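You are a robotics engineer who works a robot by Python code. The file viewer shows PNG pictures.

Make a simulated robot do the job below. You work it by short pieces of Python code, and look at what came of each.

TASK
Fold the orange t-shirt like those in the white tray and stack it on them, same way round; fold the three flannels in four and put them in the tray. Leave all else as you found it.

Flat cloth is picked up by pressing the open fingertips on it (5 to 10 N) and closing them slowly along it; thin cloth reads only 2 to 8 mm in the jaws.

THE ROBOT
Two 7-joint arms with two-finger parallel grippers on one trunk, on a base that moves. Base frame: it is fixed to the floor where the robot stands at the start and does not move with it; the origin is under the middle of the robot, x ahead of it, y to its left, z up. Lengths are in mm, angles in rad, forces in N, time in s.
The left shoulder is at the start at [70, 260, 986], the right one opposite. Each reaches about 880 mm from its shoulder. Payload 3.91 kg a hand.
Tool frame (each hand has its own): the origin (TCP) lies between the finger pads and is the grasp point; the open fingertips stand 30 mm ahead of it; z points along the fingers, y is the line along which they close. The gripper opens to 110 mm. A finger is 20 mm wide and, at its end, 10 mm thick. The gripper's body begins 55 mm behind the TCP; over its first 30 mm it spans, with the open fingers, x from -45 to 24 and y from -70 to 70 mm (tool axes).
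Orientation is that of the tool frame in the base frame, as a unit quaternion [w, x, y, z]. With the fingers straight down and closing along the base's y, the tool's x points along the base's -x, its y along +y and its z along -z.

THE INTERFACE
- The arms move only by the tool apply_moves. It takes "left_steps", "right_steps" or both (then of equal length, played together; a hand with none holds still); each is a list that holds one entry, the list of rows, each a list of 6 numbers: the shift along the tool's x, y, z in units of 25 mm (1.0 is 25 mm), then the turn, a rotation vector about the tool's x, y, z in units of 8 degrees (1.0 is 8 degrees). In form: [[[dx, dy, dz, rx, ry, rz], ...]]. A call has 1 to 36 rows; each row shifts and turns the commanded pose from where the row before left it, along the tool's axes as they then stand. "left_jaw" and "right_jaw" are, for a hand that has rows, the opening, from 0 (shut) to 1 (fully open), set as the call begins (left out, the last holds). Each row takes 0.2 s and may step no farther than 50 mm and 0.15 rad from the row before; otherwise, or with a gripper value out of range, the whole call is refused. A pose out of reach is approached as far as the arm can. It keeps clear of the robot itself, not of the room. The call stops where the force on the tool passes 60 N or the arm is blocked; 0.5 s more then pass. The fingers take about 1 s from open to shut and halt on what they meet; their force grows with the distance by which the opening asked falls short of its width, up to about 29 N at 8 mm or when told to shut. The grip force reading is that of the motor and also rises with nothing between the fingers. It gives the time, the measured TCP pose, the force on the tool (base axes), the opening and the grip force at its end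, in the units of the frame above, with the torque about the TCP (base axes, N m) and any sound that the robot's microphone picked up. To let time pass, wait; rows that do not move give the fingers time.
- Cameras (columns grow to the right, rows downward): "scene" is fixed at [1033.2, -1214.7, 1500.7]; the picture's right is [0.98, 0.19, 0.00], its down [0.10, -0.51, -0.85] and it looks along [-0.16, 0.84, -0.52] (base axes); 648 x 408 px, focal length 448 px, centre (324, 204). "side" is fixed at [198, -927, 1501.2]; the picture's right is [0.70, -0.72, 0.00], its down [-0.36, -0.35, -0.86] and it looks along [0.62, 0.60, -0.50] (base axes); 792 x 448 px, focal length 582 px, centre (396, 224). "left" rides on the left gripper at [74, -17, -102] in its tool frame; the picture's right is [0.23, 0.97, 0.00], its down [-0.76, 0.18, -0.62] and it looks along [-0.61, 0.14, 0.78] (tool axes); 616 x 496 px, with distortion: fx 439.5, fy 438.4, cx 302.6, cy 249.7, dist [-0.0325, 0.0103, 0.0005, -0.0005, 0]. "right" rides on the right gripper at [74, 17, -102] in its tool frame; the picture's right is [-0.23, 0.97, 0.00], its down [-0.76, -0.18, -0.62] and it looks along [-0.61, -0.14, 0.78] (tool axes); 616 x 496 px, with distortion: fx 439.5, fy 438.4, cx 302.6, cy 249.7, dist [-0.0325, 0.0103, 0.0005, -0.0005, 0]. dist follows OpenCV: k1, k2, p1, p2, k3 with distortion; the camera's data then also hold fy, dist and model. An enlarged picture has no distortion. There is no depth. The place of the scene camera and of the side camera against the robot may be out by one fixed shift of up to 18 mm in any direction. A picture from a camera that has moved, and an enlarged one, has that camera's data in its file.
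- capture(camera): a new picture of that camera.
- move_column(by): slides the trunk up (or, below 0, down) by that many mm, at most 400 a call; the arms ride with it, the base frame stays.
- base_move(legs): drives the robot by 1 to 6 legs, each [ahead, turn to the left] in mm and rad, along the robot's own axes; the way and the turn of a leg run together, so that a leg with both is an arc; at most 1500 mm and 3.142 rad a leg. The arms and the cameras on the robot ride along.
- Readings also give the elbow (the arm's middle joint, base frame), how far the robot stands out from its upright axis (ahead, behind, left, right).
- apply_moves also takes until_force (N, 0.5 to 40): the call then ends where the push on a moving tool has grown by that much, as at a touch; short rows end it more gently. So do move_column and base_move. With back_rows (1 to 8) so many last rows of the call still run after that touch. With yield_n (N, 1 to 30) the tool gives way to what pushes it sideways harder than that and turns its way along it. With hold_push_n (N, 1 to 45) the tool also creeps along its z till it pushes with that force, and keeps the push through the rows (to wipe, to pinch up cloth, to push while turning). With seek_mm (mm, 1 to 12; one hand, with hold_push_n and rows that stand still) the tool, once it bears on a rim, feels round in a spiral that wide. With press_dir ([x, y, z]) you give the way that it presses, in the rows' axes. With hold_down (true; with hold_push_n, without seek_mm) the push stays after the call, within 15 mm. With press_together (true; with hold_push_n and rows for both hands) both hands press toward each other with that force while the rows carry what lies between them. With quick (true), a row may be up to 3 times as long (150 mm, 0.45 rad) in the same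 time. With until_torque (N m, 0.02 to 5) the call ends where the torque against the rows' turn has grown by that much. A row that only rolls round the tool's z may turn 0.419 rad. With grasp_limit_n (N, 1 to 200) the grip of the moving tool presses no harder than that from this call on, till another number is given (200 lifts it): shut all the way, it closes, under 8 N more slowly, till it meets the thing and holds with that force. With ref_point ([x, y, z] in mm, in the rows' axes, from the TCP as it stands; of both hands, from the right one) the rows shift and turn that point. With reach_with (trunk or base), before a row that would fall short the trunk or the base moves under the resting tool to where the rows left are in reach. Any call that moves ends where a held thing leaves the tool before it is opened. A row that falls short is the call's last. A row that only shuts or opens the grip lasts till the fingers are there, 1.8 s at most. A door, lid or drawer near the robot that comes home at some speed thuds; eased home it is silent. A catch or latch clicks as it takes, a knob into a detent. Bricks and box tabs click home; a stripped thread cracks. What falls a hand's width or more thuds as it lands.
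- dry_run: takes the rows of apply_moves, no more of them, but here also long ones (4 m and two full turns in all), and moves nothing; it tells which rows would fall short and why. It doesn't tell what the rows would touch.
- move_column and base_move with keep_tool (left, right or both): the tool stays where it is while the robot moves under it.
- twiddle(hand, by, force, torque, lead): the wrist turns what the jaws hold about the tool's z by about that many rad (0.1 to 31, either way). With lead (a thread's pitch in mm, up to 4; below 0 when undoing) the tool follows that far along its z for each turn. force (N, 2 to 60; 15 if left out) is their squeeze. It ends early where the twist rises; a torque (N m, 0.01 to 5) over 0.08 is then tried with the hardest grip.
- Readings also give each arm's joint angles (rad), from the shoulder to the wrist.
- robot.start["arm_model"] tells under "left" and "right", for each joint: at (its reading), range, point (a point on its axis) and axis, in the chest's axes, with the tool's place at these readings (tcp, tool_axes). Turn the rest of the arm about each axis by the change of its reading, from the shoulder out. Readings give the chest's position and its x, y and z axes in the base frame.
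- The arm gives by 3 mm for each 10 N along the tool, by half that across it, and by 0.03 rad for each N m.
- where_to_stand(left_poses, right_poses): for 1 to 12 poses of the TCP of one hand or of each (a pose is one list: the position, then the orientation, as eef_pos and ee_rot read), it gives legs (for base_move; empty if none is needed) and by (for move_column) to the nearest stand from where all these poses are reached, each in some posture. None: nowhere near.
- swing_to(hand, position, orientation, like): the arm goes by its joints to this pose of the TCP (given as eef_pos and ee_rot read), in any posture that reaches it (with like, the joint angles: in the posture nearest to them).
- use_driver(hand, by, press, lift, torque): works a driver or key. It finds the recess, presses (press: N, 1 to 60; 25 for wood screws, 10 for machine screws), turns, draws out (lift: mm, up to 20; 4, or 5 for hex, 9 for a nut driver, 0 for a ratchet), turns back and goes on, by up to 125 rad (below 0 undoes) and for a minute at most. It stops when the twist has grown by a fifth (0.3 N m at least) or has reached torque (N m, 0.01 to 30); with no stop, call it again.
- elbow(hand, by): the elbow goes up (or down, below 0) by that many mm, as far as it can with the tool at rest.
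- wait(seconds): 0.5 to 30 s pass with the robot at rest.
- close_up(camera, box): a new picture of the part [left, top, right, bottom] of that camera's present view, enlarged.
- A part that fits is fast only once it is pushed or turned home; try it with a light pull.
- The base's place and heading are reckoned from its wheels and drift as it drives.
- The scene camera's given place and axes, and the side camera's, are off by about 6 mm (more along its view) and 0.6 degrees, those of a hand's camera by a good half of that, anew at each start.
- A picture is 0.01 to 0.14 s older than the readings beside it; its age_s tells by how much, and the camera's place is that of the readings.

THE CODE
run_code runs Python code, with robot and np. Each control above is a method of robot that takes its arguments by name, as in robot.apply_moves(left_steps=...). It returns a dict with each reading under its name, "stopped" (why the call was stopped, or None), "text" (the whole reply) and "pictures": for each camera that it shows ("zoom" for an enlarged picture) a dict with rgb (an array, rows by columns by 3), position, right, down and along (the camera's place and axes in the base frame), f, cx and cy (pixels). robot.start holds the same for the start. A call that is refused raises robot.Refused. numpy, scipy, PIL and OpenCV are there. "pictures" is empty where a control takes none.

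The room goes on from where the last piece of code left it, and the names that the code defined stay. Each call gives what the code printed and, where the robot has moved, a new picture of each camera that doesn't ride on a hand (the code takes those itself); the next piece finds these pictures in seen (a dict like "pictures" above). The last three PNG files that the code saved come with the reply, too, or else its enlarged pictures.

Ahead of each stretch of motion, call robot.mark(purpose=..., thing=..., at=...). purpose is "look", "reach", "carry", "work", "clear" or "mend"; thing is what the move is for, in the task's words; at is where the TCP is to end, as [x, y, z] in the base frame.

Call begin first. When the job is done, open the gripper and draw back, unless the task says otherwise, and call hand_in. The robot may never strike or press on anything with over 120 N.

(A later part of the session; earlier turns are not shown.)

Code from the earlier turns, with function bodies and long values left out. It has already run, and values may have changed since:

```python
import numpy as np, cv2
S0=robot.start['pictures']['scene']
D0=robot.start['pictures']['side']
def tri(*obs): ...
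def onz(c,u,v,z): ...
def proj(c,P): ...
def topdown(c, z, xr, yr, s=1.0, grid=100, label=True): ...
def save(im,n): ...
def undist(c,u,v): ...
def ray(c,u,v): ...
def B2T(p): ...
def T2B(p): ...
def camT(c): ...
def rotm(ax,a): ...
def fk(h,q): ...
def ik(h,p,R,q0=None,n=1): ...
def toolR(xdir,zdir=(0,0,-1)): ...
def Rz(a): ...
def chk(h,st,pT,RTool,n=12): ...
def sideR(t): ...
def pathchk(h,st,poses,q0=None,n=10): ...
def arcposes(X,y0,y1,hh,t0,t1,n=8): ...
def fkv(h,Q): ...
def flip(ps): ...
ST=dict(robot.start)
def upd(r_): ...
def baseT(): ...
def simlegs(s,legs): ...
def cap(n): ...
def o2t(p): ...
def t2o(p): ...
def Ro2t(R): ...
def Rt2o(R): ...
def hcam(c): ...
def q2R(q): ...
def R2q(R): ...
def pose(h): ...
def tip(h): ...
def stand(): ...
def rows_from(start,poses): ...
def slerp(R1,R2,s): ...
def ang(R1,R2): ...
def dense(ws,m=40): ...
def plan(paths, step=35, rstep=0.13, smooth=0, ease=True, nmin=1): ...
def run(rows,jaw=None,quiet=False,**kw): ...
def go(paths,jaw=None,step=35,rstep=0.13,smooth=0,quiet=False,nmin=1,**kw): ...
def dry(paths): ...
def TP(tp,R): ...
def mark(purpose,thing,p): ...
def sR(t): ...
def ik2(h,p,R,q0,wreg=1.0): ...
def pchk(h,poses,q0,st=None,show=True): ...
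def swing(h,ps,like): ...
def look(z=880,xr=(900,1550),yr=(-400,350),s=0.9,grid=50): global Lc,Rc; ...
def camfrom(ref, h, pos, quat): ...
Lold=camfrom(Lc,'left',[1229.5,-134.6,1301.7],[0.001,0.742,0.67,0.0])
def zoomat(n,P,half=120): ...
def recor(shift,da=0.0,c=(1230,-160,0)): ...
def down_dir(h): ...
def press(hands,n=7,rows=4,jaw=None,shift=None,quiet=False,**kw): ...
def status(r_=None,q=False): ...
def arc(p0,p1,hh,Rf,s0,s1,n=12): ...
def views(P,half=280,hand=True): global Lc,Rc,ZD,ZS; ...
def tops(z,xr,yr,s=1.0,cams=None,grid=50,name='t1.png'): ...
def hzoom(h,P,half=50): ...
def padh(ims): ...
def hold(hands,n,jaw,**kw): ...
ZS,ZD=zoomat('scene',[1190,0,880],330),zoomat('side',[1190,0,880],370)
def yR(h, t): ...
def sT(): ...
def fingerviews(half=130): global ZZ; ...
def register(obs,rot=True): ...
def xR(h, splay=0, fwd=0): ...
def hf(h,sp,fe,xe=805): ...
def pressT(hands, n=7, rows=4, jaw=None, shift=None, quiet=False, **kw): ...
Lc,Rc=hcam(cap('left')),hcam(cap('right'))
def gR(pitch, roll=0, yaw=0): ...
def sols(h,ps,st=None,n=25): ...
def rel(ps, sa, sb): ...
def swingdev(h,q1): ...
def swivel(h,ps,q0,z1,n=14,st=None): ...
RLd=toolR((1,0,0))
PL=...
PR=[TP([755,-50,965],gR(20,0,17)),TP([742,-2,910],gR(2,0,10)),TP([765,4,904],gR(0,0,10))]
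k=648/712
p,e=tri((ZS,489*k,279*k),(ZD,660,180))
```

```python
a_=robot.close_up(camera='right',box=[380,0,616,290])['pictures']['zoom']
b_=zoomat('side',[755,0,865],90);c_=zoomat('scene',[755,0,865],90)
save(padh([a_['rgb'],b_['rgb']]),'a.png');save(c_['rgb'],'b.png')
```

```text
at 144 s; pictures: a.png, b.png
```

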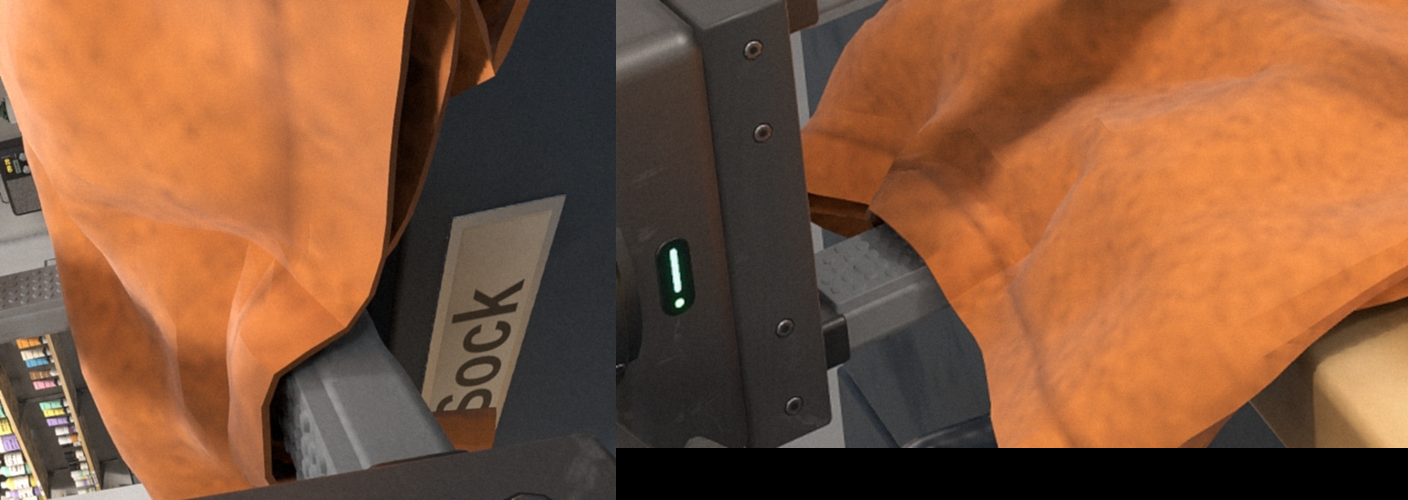

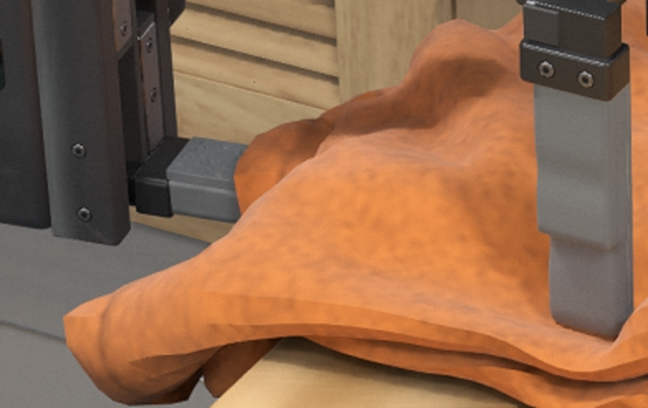

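```python
mark('reach','folded orange t-shirt',[752,7,878])
go({'right':[TP([782,12,879],gR(0,0,10))]},jaw=0,step=9,nmin=3,quiet=True)
hold(['right'],3,0)
mark('clear','folded orange t-shirt',[880,230,1080])
go({'left':[TP([868,14,935],RLd),TP([880,230,1050],Rz(0.5)@RLd)]},step=35,smooth=12)
views([810,0,890],170)
for name,path in dict(
  a=[TP([790,5,940],gR(8,0,10)),TP([830,-40,1030],gR(20,0,10)),TP([930,-130,1110],gR(45,0,10)),TP([1000,-200,1110],gR(62,0,5)),TP([1010,-220,1110],gR(62,-90,5)),TP([1020,-240,1110],gR(62,-180,0))],
  b=[TP([790,5,940],gR(8,0,10)),TP([830,-40,1030],gR(20,0,10)),TP([930,-100,1100],gR(45,0,15)),TP([1020,-120,1090],gR(70,0,15)),TP([1030,-130,1090],gR(70,-90,15)),TP([1040,-140,1090],gR(70,-180,10))]).items():
    print(name);dry({'right':path});pchk('right',path,ST['right_joint angles'])
```

```text
l tip [866.7  11.4 885.4] F [1.5 0.1 3.1] w 109.9 gf 0.0 q [1.6, -0.1, -2.1, 1.1, -1.1, 0.2, -0.3]
r tip [781.8  12.  879.3] F [-0.  -0.3  0.8] w 5.9 gf 29.3 q [-0.2, -0.1, -0.8, 1.6, 0.6, 0.1, -1.7]
t 146.1 stopped None | left_mean force: [1.7, -0.17, 3.84] / right_mean force: [-0.17, -0.22, 0.64]
l tip [ 879.6  230.6 1047.5] F [ 0.6 -0.3 -0.4] w 109.9 gf 0.0 q [1.9, 0.4, -2.0, 1.5, -1.3, 0.3, -0.0]
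r tip [782.1  11.9 879.1] F [-0.1  0.1  0.4] w 5.9 gf 28.9 q [-0.2, -0.1, -0.8, 1.6, 0.6, 0.1, -1.7]
t 148.5 stopped None
a
right hand would fall short: row 3, 4, 5, 6 (row 3: the arm would meet the robot's body; short by 166.0 mm and 0.436 rad; another posture of the arm reaches the last pose; with reach_with the robot looks for a place from which the rows are in reach)
right [761   0 944] 0.0 [ 0.04 -0.01 -1.11  1.86  1.03 -0.34 -1.82] elbow [ 405 -250  916]
right [ 802  -45 1040] 0.1 [ 0.11 -0.24 -0.81  2.18  1.17 -0.83 -2.45] elbow [ 433 -168  935]
right [ 909 -134 1131] 66.0 [ 0.59 -0.35 -0.26  1.95  1.45 -1.31 -2.98] elbow [ 593 -137 1016]
right [ 986 -201 1136] 2.6 [ 0.88 -0.06 -0.09  1.6   0.01 -1.99 -1.52] elbow [ 686 -245 1076]
right [ 996 -221 1136] 0.0 [ 0.91 -0.   -0.15  1.56  0.21 -1.98 -0.11] elbow [ 693 -266 1084]
right [1006 -240 1136] 0.0 [ 0.92  0.02 -0.14  1.52  0.18 -1.96  1.55] elbow [ 696 -276 1089]
b
right hand would fall short: row 3, 4, 5, 6 (row 3: the arm would meet the robot's body; short by 147.0 mm and 0.436 rad; another posture of the arm reaches the last pose; with reach_with the robot looks for a place from which the rows are in reach)
right [761   0 944] 0.0 [ 0.04 -0.01 -1.11  1.86  1.03 -0.34 -1.82] elbow [ 405 -250  916]
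right [ 802  -45 1040] 0.1 [ 0.11 -0.24 -0.81  2.18  1.17 -0.83 -2.45] elbow [ 433 -168  935]
right [ 910 -105 1121] 0.0 [ 0.68  0.02 -0.53  1.99  0.43 -1.84 -1.62] elbow [ 636 -265 1016]
right [1010 -123 1118] 0.0 [ 1.01 -0.14 -0.28  1.27  0.39 -1.95 -1.85] elbow [ 707 -211 1120]
right [1020 -133 1118] 0.0 [ 1.04 -0.13 -0.29  1.22  0.48 -1.93 -0.37] elbow [ 712 -215 1128]
right [1030 -142 1118] 0.0 [ 1.06 -0.11 -0.31  1.16  0.52 -1.91  1.25] elbow [ 717 -219 1136]
at 148 s; pictures: scene, side, z.png, h.png
```

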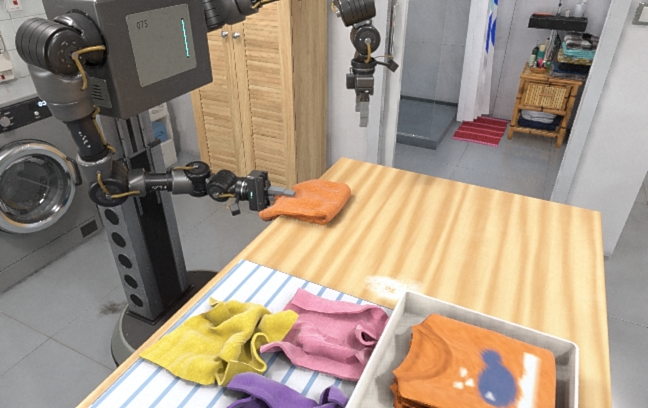

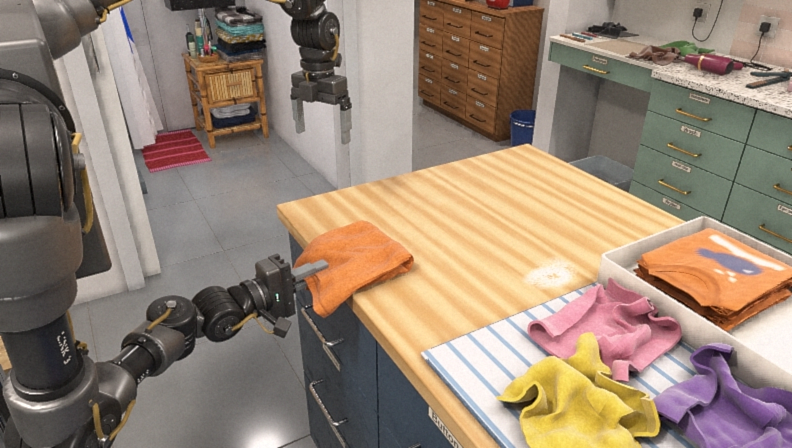

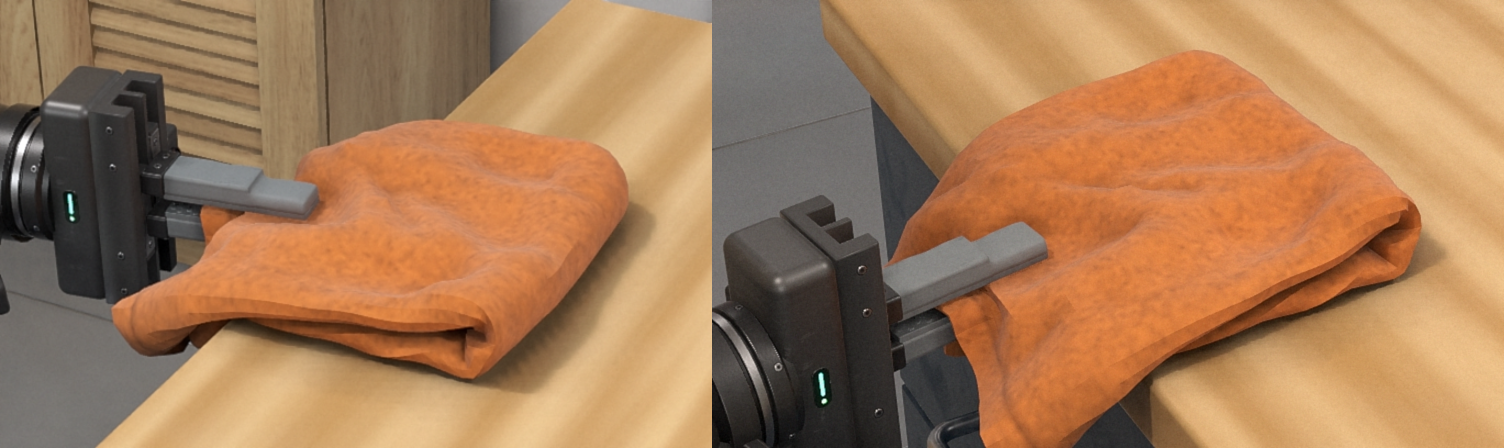

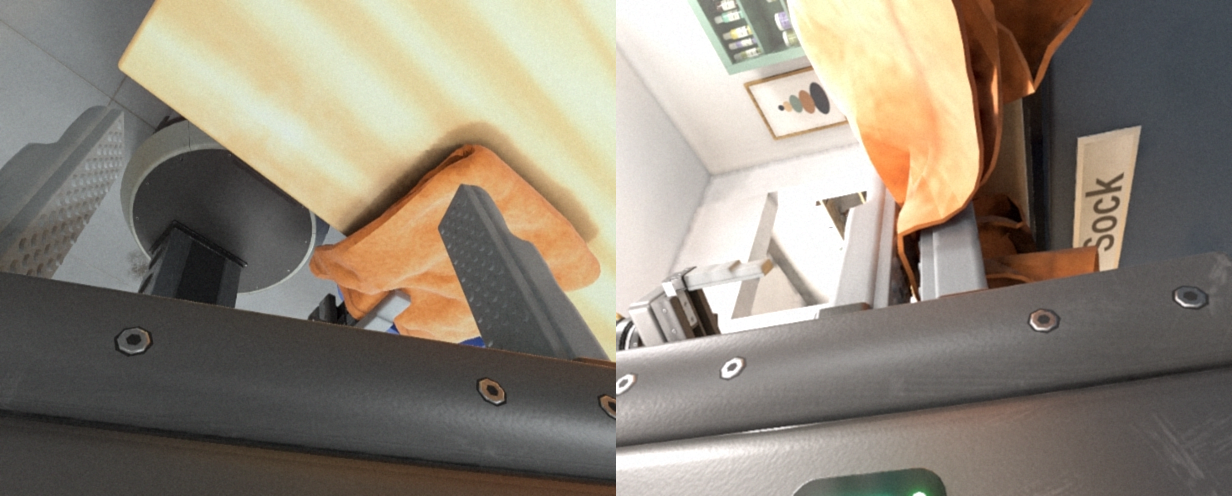

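```python
cands=dict(
  a=[TP([800,12,945],gR(18,0,22)),TP([855,5,1005],gR(35,0,28)),TP([930,-20,1055],gR(54,0,25)),TP([1010,-80,1080],gR(68,0,18))],
  b=[TP([800,12,945],gR(18,0,28)),TP([860,5,1005],gR(35,0,36)),TP([940,-20,1055],gR(52,0,32)),TP([1020,-80,1080],gR(66,0,22))])
for name,path in cands.items():
    print(name);y=18 if name=='a' else 22;p_=68 if name=='a' else 66
    dry({'right':path+[TP([1025,-110,1080],gR(p_,-90,y-4)),TP([1035,-140,1080],gR(p_,-180,y-8))]});pchk('right',path,ST['right_joint angles'])
```

```text
a
right hand would fall short: row 5, 6 (row 5: the arm would meet the robot's body; short by 6.0 mm and 0.314 rad; another posture of the arm reaches the last pose; with reach_with the robot looks for a place from which the rows are in reach)
right [774   1 954] 0.0 [ 0.06  0.04 -0.96  2.01  0.74 -0.7  -1.82] elbow [ 416 -271  915]
right [ 833   -7 1022] 0.0 [ 0.35  0.01 -0.74  2.06  0.3  -1.39 -1.53] elbow [ 529 -261  946]
right [ 914  -27 1079] 0.0 [ 0.72 -0.13 -0.62  1.74  0.67 -1.84 -1.92] elbow [ 640 -208 1029]
right [ 999  -83 1108] 0.0 [ 0.98 -0.18 -0.36  1.29  0.5  -1.92 -1.91] elbow [ 698 -195 1111]
b
right hand would fall short: row 6 (row 6: joint 5, 7 at its end (1 is at the shoulder); short by 11.0 mm and 0.593 rad; another posture of the arm reaches the last pose; with reach_with the robot looks for a place from which the rows are in reach)
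right [775  -1 954] 0.0 [-0.    0.05 -0.78  2.04  0.4  -0.73 -1.71] elbow [ 397 -277  914]
right [ 840   -9 1022] 0.0 [ 0.75  0.29 -0.86  2.01 -1.03 -1.12  0.02] elbow [ 647 -358 1037]
right [ 924  -30 1079] 0.0 [ 1.64  0.29 -1.66  1.68 -1.03 -0.44  0.77] elbow [ 749 -349 1315]
right [1009  -85 1107] 0.0 [ 1.85  0.14 -1.97  1.16 -1.02  0.12  0.74] elbow [ 745 -293 1384]
at 148 s; pictures: scene, side
```

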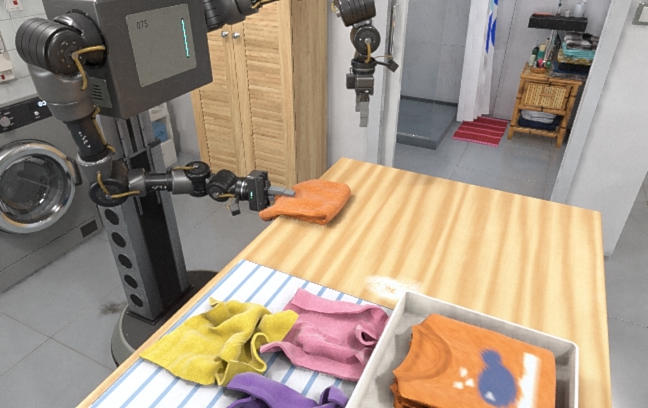

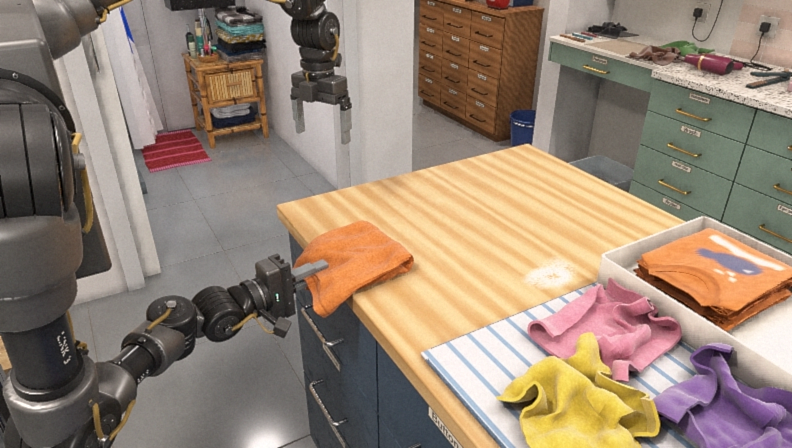

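```python
path=cands['b']
dry({'right':path+[TP([1025,-110,1080],gR(70,90,18)),TP([1035,-140,1080],gR(70,180,10))]})
dry({'right':cands['a']+[TP([1025,-110,1080],gR(70,90,18)),TP([1035,-140,1080],gR(70,180,10))]})
```

```text
every row is in reach
right hand would fall short: row 6 (row 6: joint 5, 6, 7 at its end (1 is at the shoulder); short by 10.0 mm and 0.524 rad; another posture of the arm reaches the last pose; with reach_with the robot looks for a place from which the rows are in reach)
at 148 s; pictures: scene, side
```

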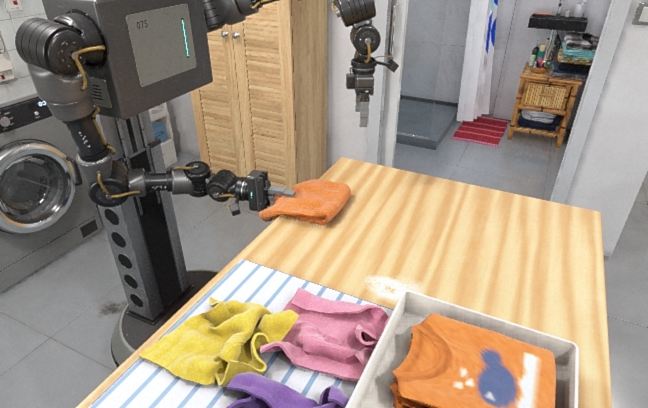

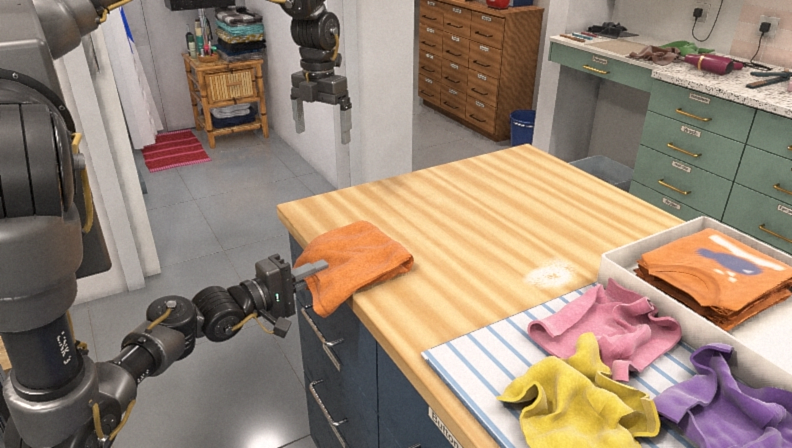

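```python
mark('carry','folded orange t-shirt',[1255,-409,978])
go({'right':cands['b']},step=22,rstep=0.08,smooth=10)
views([1010,-70,1010],190)
```

```text
l tip [ 879.8  230.6 1046.8] F [ 0.8 -0.1  0.2] w 109.9 gf 0.0 q [1.9, 0.4, -2.0, 1.5, -1.3, 0.3, -0.0]
r tip [1021.4  -78.4 1079.6] F [ 0.   0.2 -0.7] w 5.3 gf 29.3 q [1.7, 0.1, -1.5, 1.0, -1.3, -0.1, 0.5]
t 154.5 stopped None
at 155 s; pictures: scene, side, z.png, h.png
```

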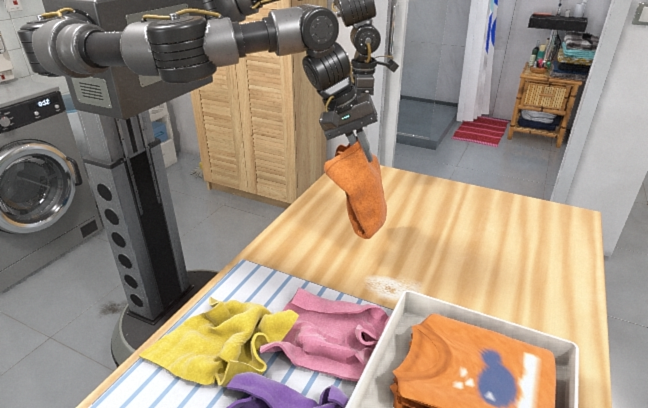

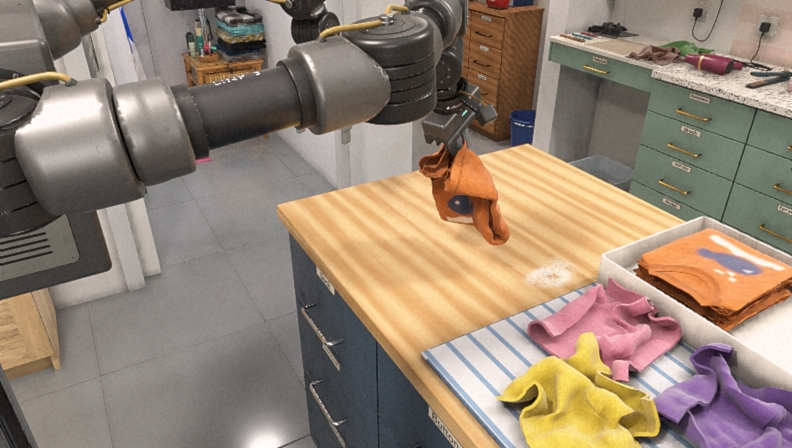

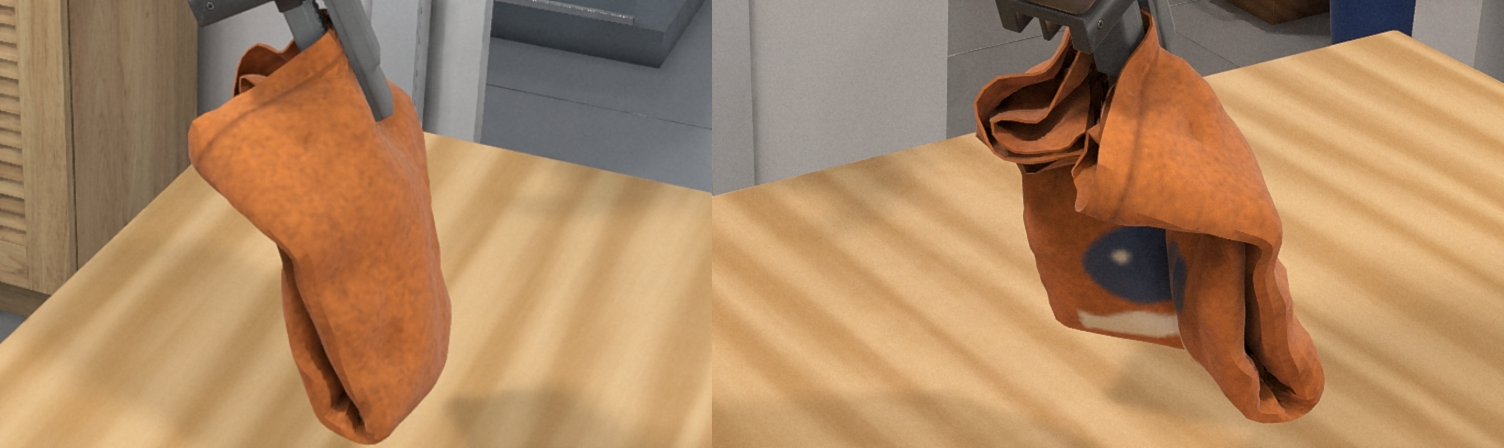

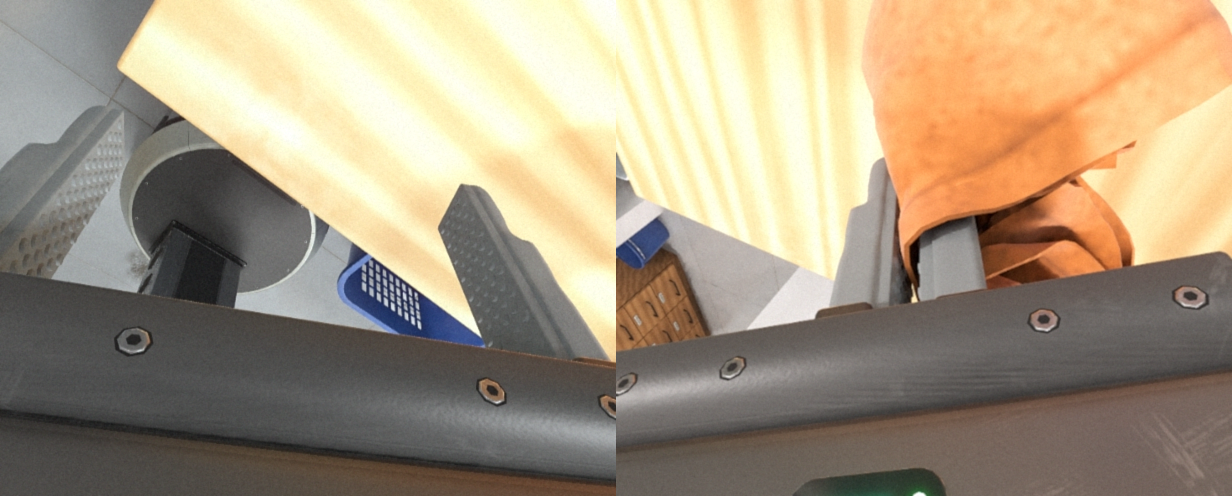

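```python
go({'right':[TP([1020,-140,1090],gR(72,90,14)),TP([1020,-220,1110],gR(68,180,2)),TP([1030,-330,1125],gR(45,180,-8))]},step=25,rstep=0.13,smooth=14)
views([1040,-320,1070],200)
```

```text
l tip [ 879.9  230.4 1047. ] F [ 0.5 -0.1  0. ] w 109.9 gf 0.1 q [1.9, 0.4, -2.0, 1.5, -1.3, 0.3, -0.1]
r tip [1028.4 -330.1 1126.2] F [ 0.1 -0.2 -0.7] w 5.3 gf 29.7 q [2.0, 0.6, -2.2, 1.7, -0.9, -0.4, -2.0]
t 161.9 stopped None
at 162 s; pictures: scene, side, z.png, h.png
```

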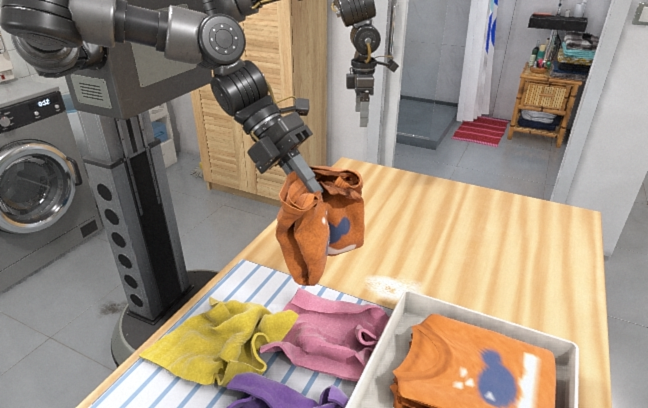

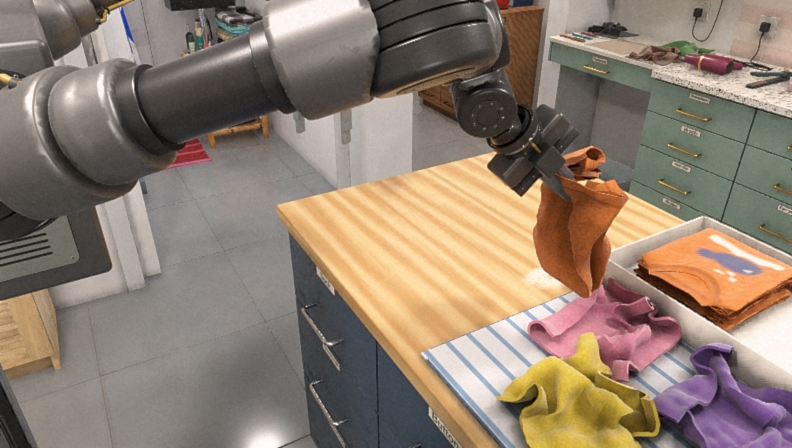

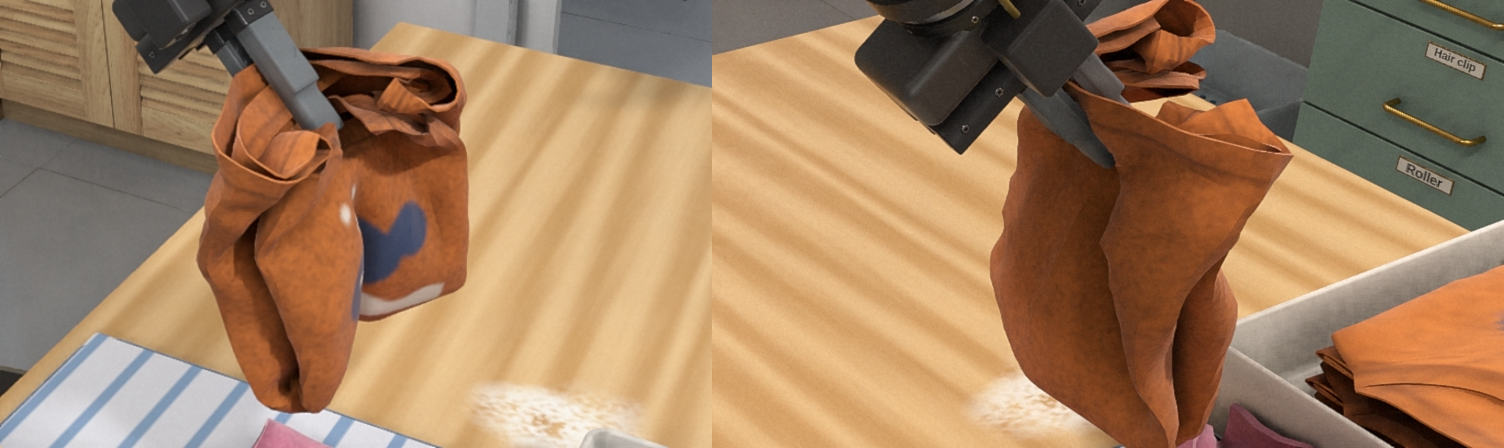

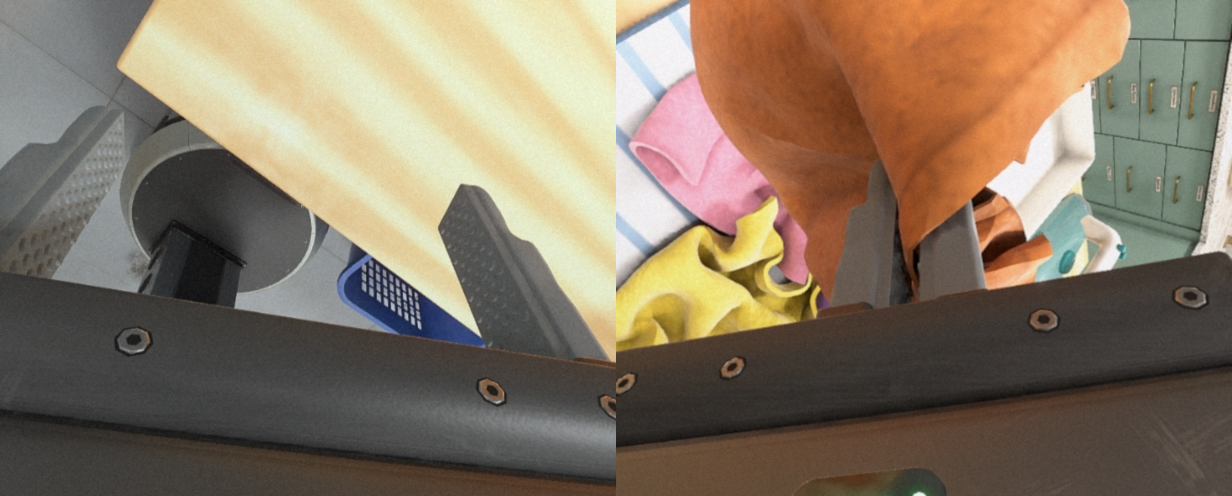

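```python
r_=upd(robot.base_move(legs=[[162,0.232]]));status(r_);print(np.round(stand(),1))
fingerviews(150)
```

```text
l tip [ 959.6  384.6 1047.2] F [ 0.3 -0.1  0.3] w 109.9 gf 0.1 q [1.9, 0.4, -2.0, 1.5, -1.3, 0.3, -0.1]
r tip [1237.7 -124.4 1126.3] F [ 0.1 -0.1 -0.3] w 5.3 gf 28.8 q [2.0, 0.6, -2.2, 1.7, -0.9, -0.4, -2.0]
t 165.4 stopped None
[4.556e+02 2.000e-01 1.530e+01 1.292e+03]
scene left 1 [384. 251.]
scene left -1 [269. 165.]
scene right 1 [339. 195.]
scene right -1 [309. 213.]
side left 1 [550. 241.]
side left -1 [250. 209.]
side right 1 [407. 207.]
side right -1 [383. 242.]
at 166 s; pictures: scene, side, scene.png, side.png
```

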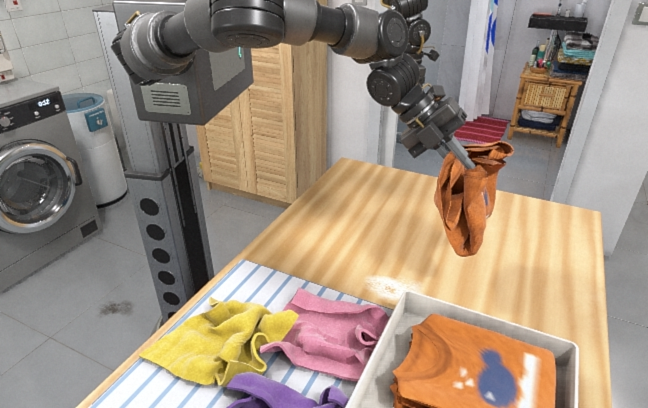

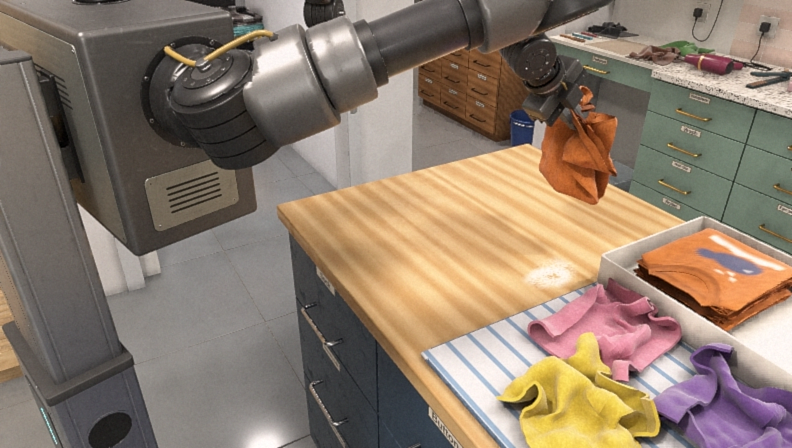

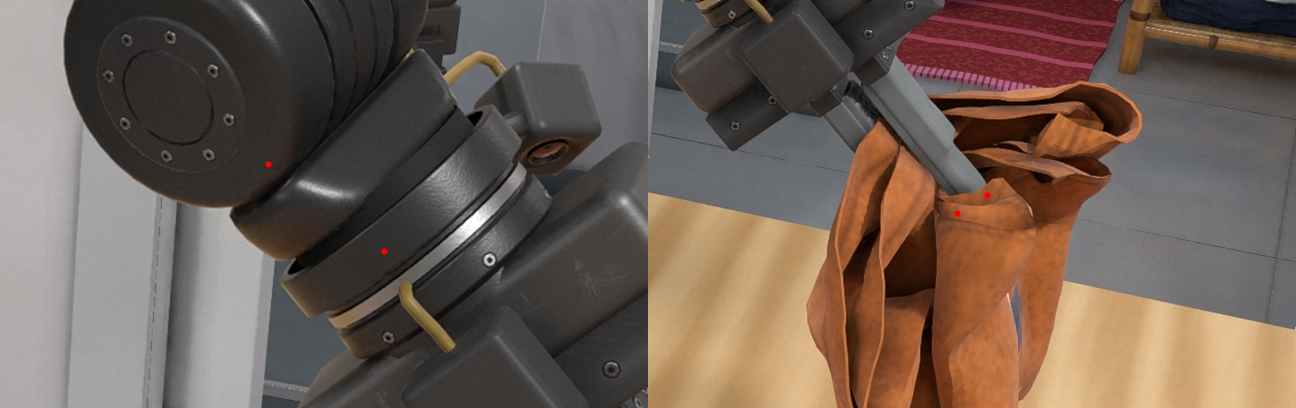

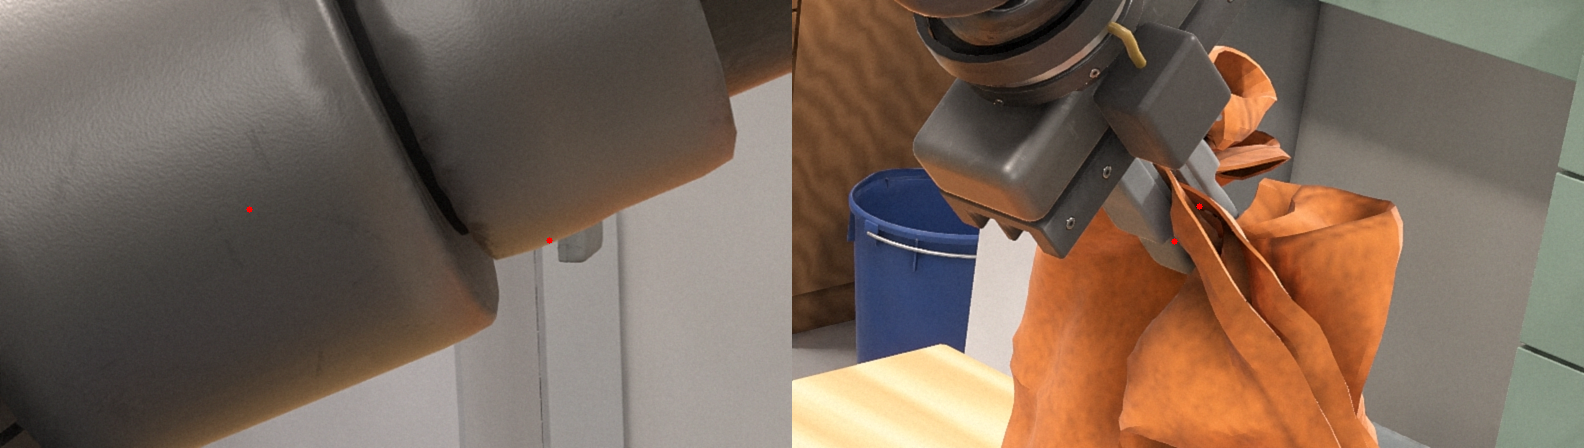

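```python
views([1235,-125,1060],190)
```

```text
at 167 s; pictures: z.png, h.png
```

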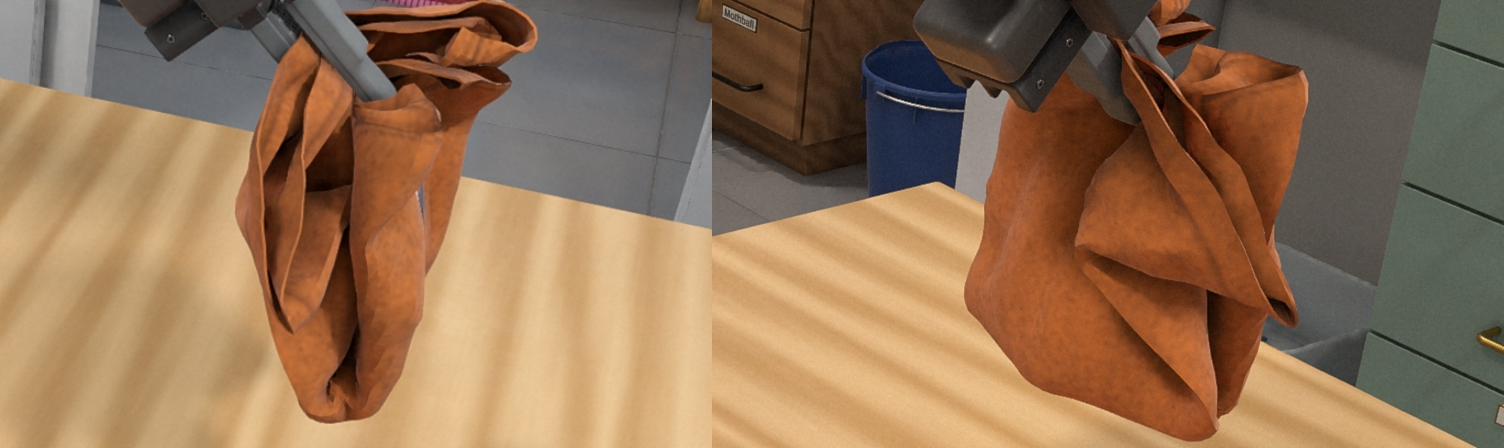

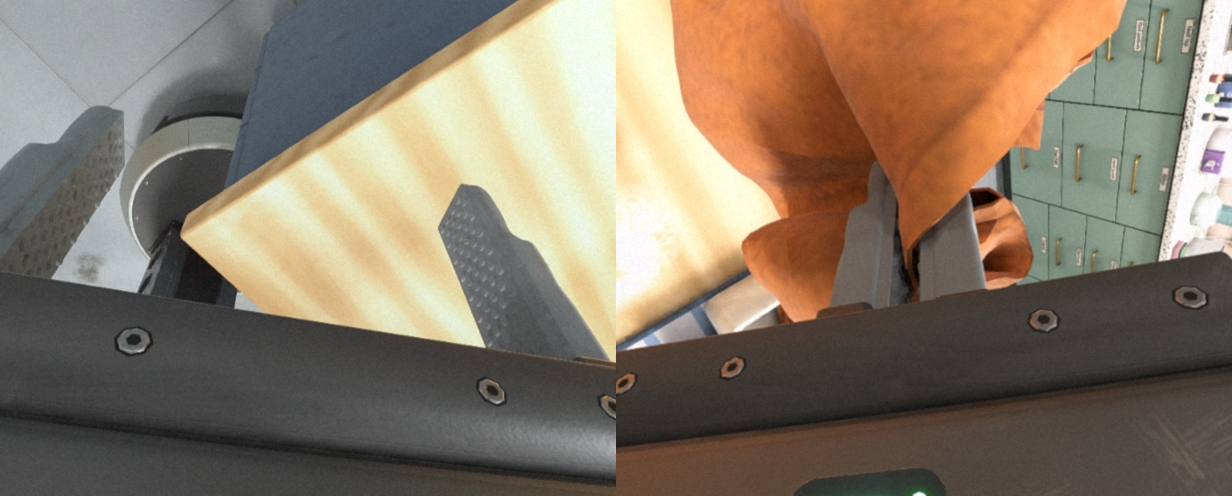

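```python
print(pose('right')[1].round(2))
for yaw in (-5,5,12):
    L_=[TP([1240,-110,1035],gR(42,180,yaw)),TP([1190,-110,985],gR(38,180,yaw)),TP([1110,-110,932],gR(34,180,yaw)),TP([1045,-110,903],gR(32,180,yaw))]
    R_=gR(32,180,yaw);out=[TP(np.array([1045,-110,910])-75*R_[:,2],R_),TP([1060,-110,1030],gR(70,180,yaw)),TP([1170,-110,950],gR(90,180,0)),TP([1170,-110,877],gR(90,180,0))]
    print(yaw);dry({'right':L_+out})
```

```text
[[-0.1   0.7   0.71]
 [ 1.    0.07  0.07]
 [-0.01  0.71 -0.71]]
-5
right hand would fall short: row 4, 5, 6 (row 4: joint 3, 5 at its end (1 is at the shoulder); short by 44.0 mm and 0.017 rad; another posture of the arm reaches the last pose; with reach_with the robot looks for a place from which the rows are in reach)
5
right hand would fall short: row 6, 7, 8 (row 6: joint 7 at its end (1 is at the shoulder); short by 112.0 mm and 0.559 rad; another posture of the arm reaches the last pose; with reach_with the robot looks for a place from which the rows are in reach)
12
right hand would fall short: row 4, 5, 6, 7, 8 (row 4: joint 3, 7 at its end (1 is at the shoulder); short by 25.0 mm and 0.017 rad; another posture of the arm reaches the last pose; with reach_with the robot looks for a place from which the rows are in reach)
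at 167 s; pictures: scene, side
```

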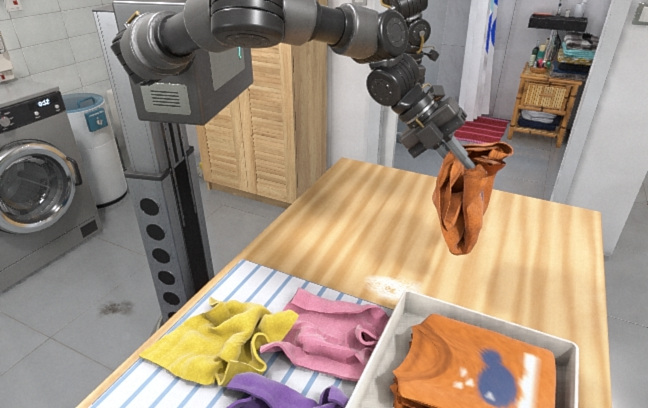

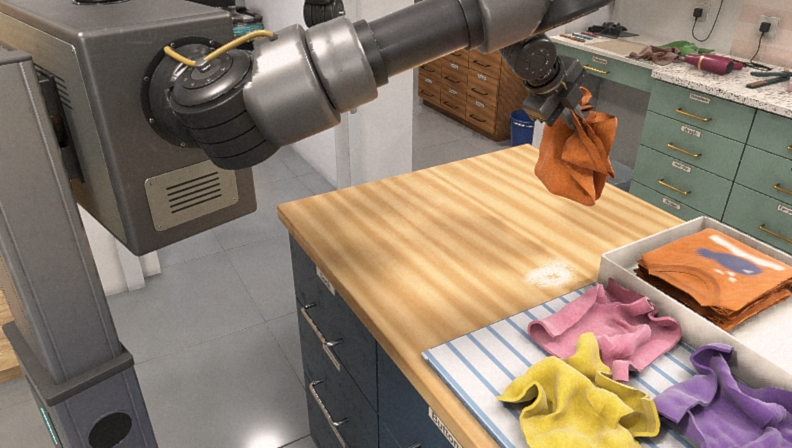

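```python
yaw=8
L_=[TP([1250,-90,1035],gR(42,180,yaw)),TP([1200,-95,985],gR(38,180,yaw)),TP([1115,-100,932],gR(34,180,yaw)),TP([1050,-105,905],gR(32,180,yaw))]
d_=dry({'right':L_})
if 'every row' in d_['text']:
    mark('mend','folded orange t-shirt',[1025,-108,920])
    go({'right':L_},step=18,rstep=0.08,smooth=14)
    views([1090,-100,900],190)
```

```text
every row is in reach
l tip [ 959.7  384.9 1047. ] F [0.4 0.7 0.3] w 109.9 gf 0.1 q [1.9, 0.4, -2.0, 1.5, -1.3, 0.3, -0.1]
r tip [1050.  -104.4  905.4] F [ 0.4  0.3 -0.1] w 5.3 gf 29.0 q [1.5, 0.6, -2.4, 2.1, -0.5, -1.5, -1.9]
t 171.7 stopped None
at 172 s; pictures: scene, side, z.png, h.png
```

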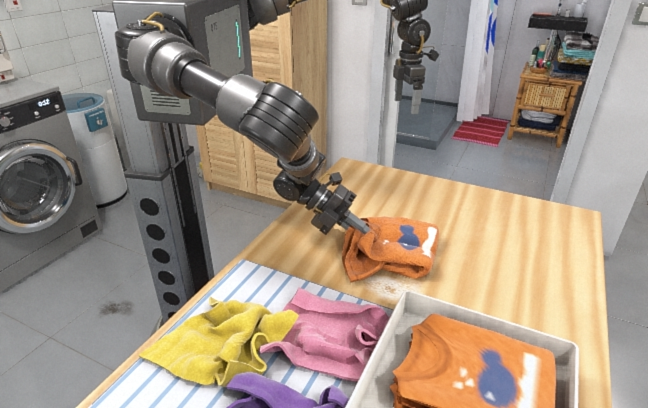

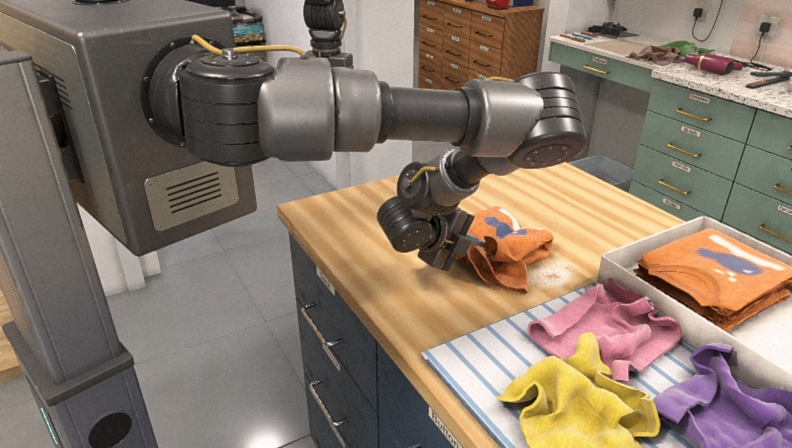

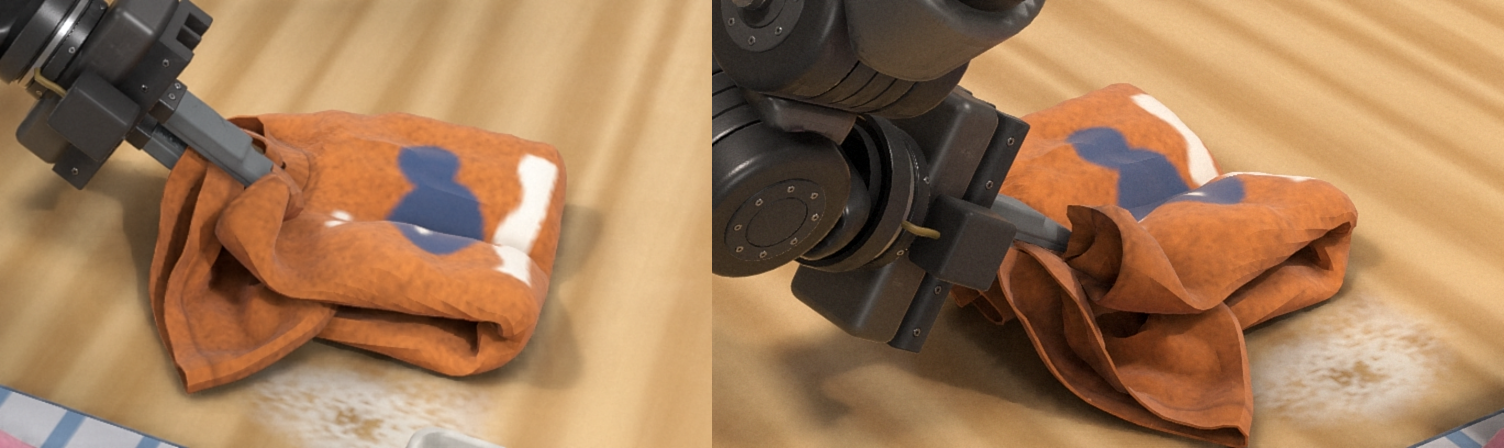

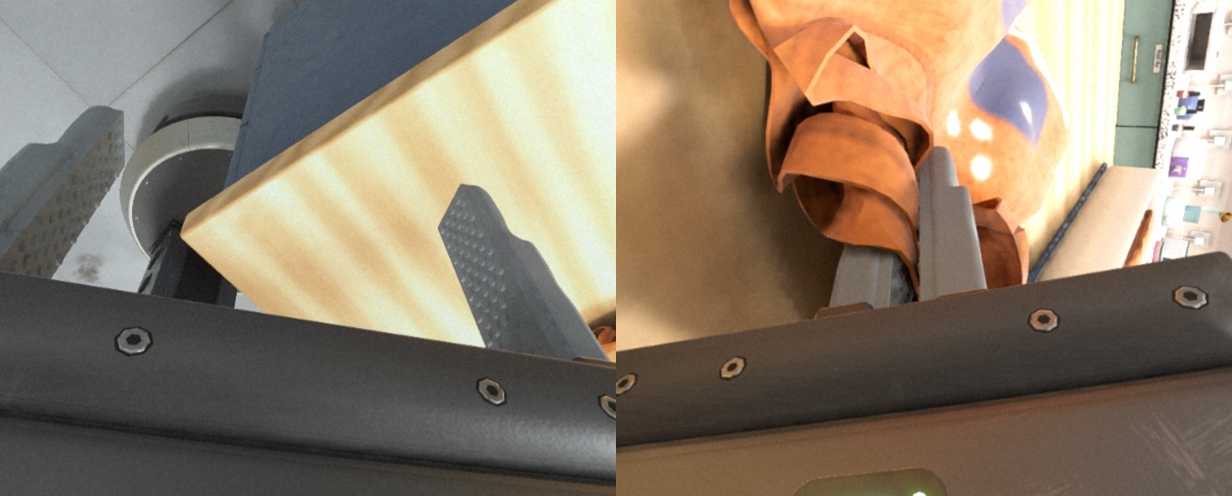

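```python
Lo=dict(Lold);Lo['position']=Lold['position']+[-8,23,14]
print('green base',[onz(Lo,*uv,14)[:2].round().tolist() for uv in [(555,275),(585,238),(614,207)]])
sd=cap('side');sc=cap('scene')
z_=camT(robot.close_up(camera='side',box=[480,0,792,240])['pictures']['zoom']);save(z_['rgb'],'a.png')
save(padh([topdown(camT(D0),14,(1300,3600),(-1200,2200),0.25,grid=200),topdown(camT(S0),14,(1300,3600),(-1200,2200),0.25,grid=200)]),'t1.png')
```

```text
green base [[2691.0, -494.0], [2660.0, -288.0], [2651.0, -129.0]]
at 172 s; pictures: a.png, t1.png
```

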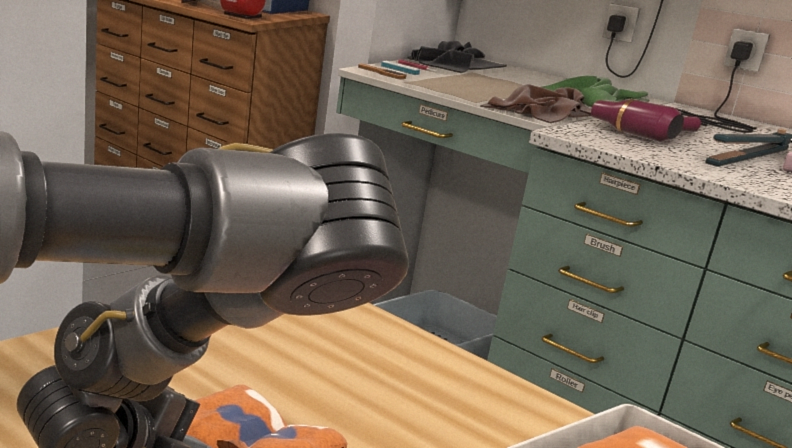

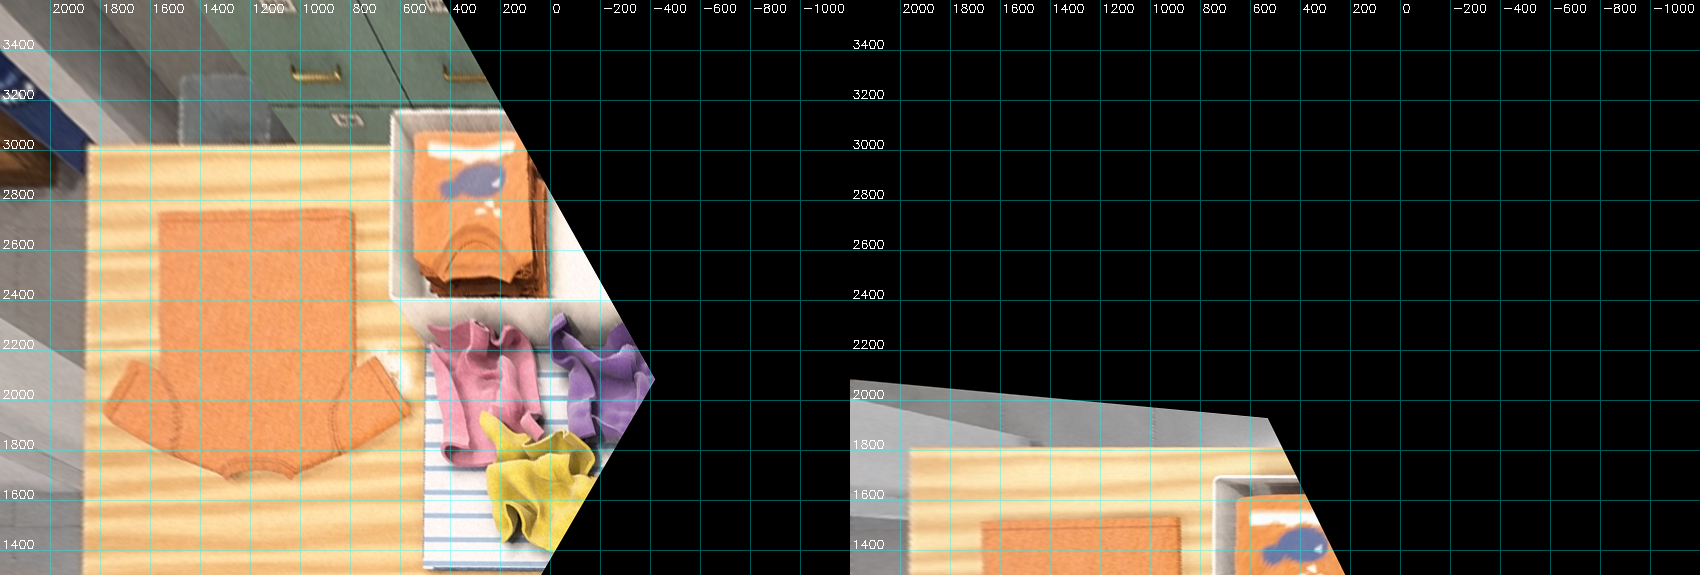

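```python
mark('clear','folded orange t-shirt',[1000,-200,1110])
R_=pose('right')[1];t0_=tip('right');hd=stand()[2]
Rb=Rz(np.radians(hd))
def rb(p): s=stand();return Rz(np.radians(s[2]))@np.array(p,float)+[s[0],s[1],0]
out=[TP(t0_+[0,0,6]-72*R_[:,2],R_),TP([975,-120,1020],gR(55,130,10)),TP(rb([520,-230,1080]),Rb@gR(80,60,0))]
lf=[pose('left'),pose('left'),TP(rb([520,230,1080]),Rb@gR(80,120,0))]
d_=dry({'right':out,'left':lf})
if 'every row' in d_['text']:
    hold(['right'],2,24,quiet=True)
    go({'right':out,'left':lf},step=28,rstep=0.14,smooth=8)
    views([1090,-100,900],190)
```

```text
right hand would fall short: row 2, 3 (row 2: joint 3, 4, 7 at its end (1 is at the shoulder); short by 28.0 mm and 0.332 rad; another posture of the arm reaches the last pose; with reach_with the robot looks for a place from which the rows are in reach)
at 172 s; pictures: scene, side
```

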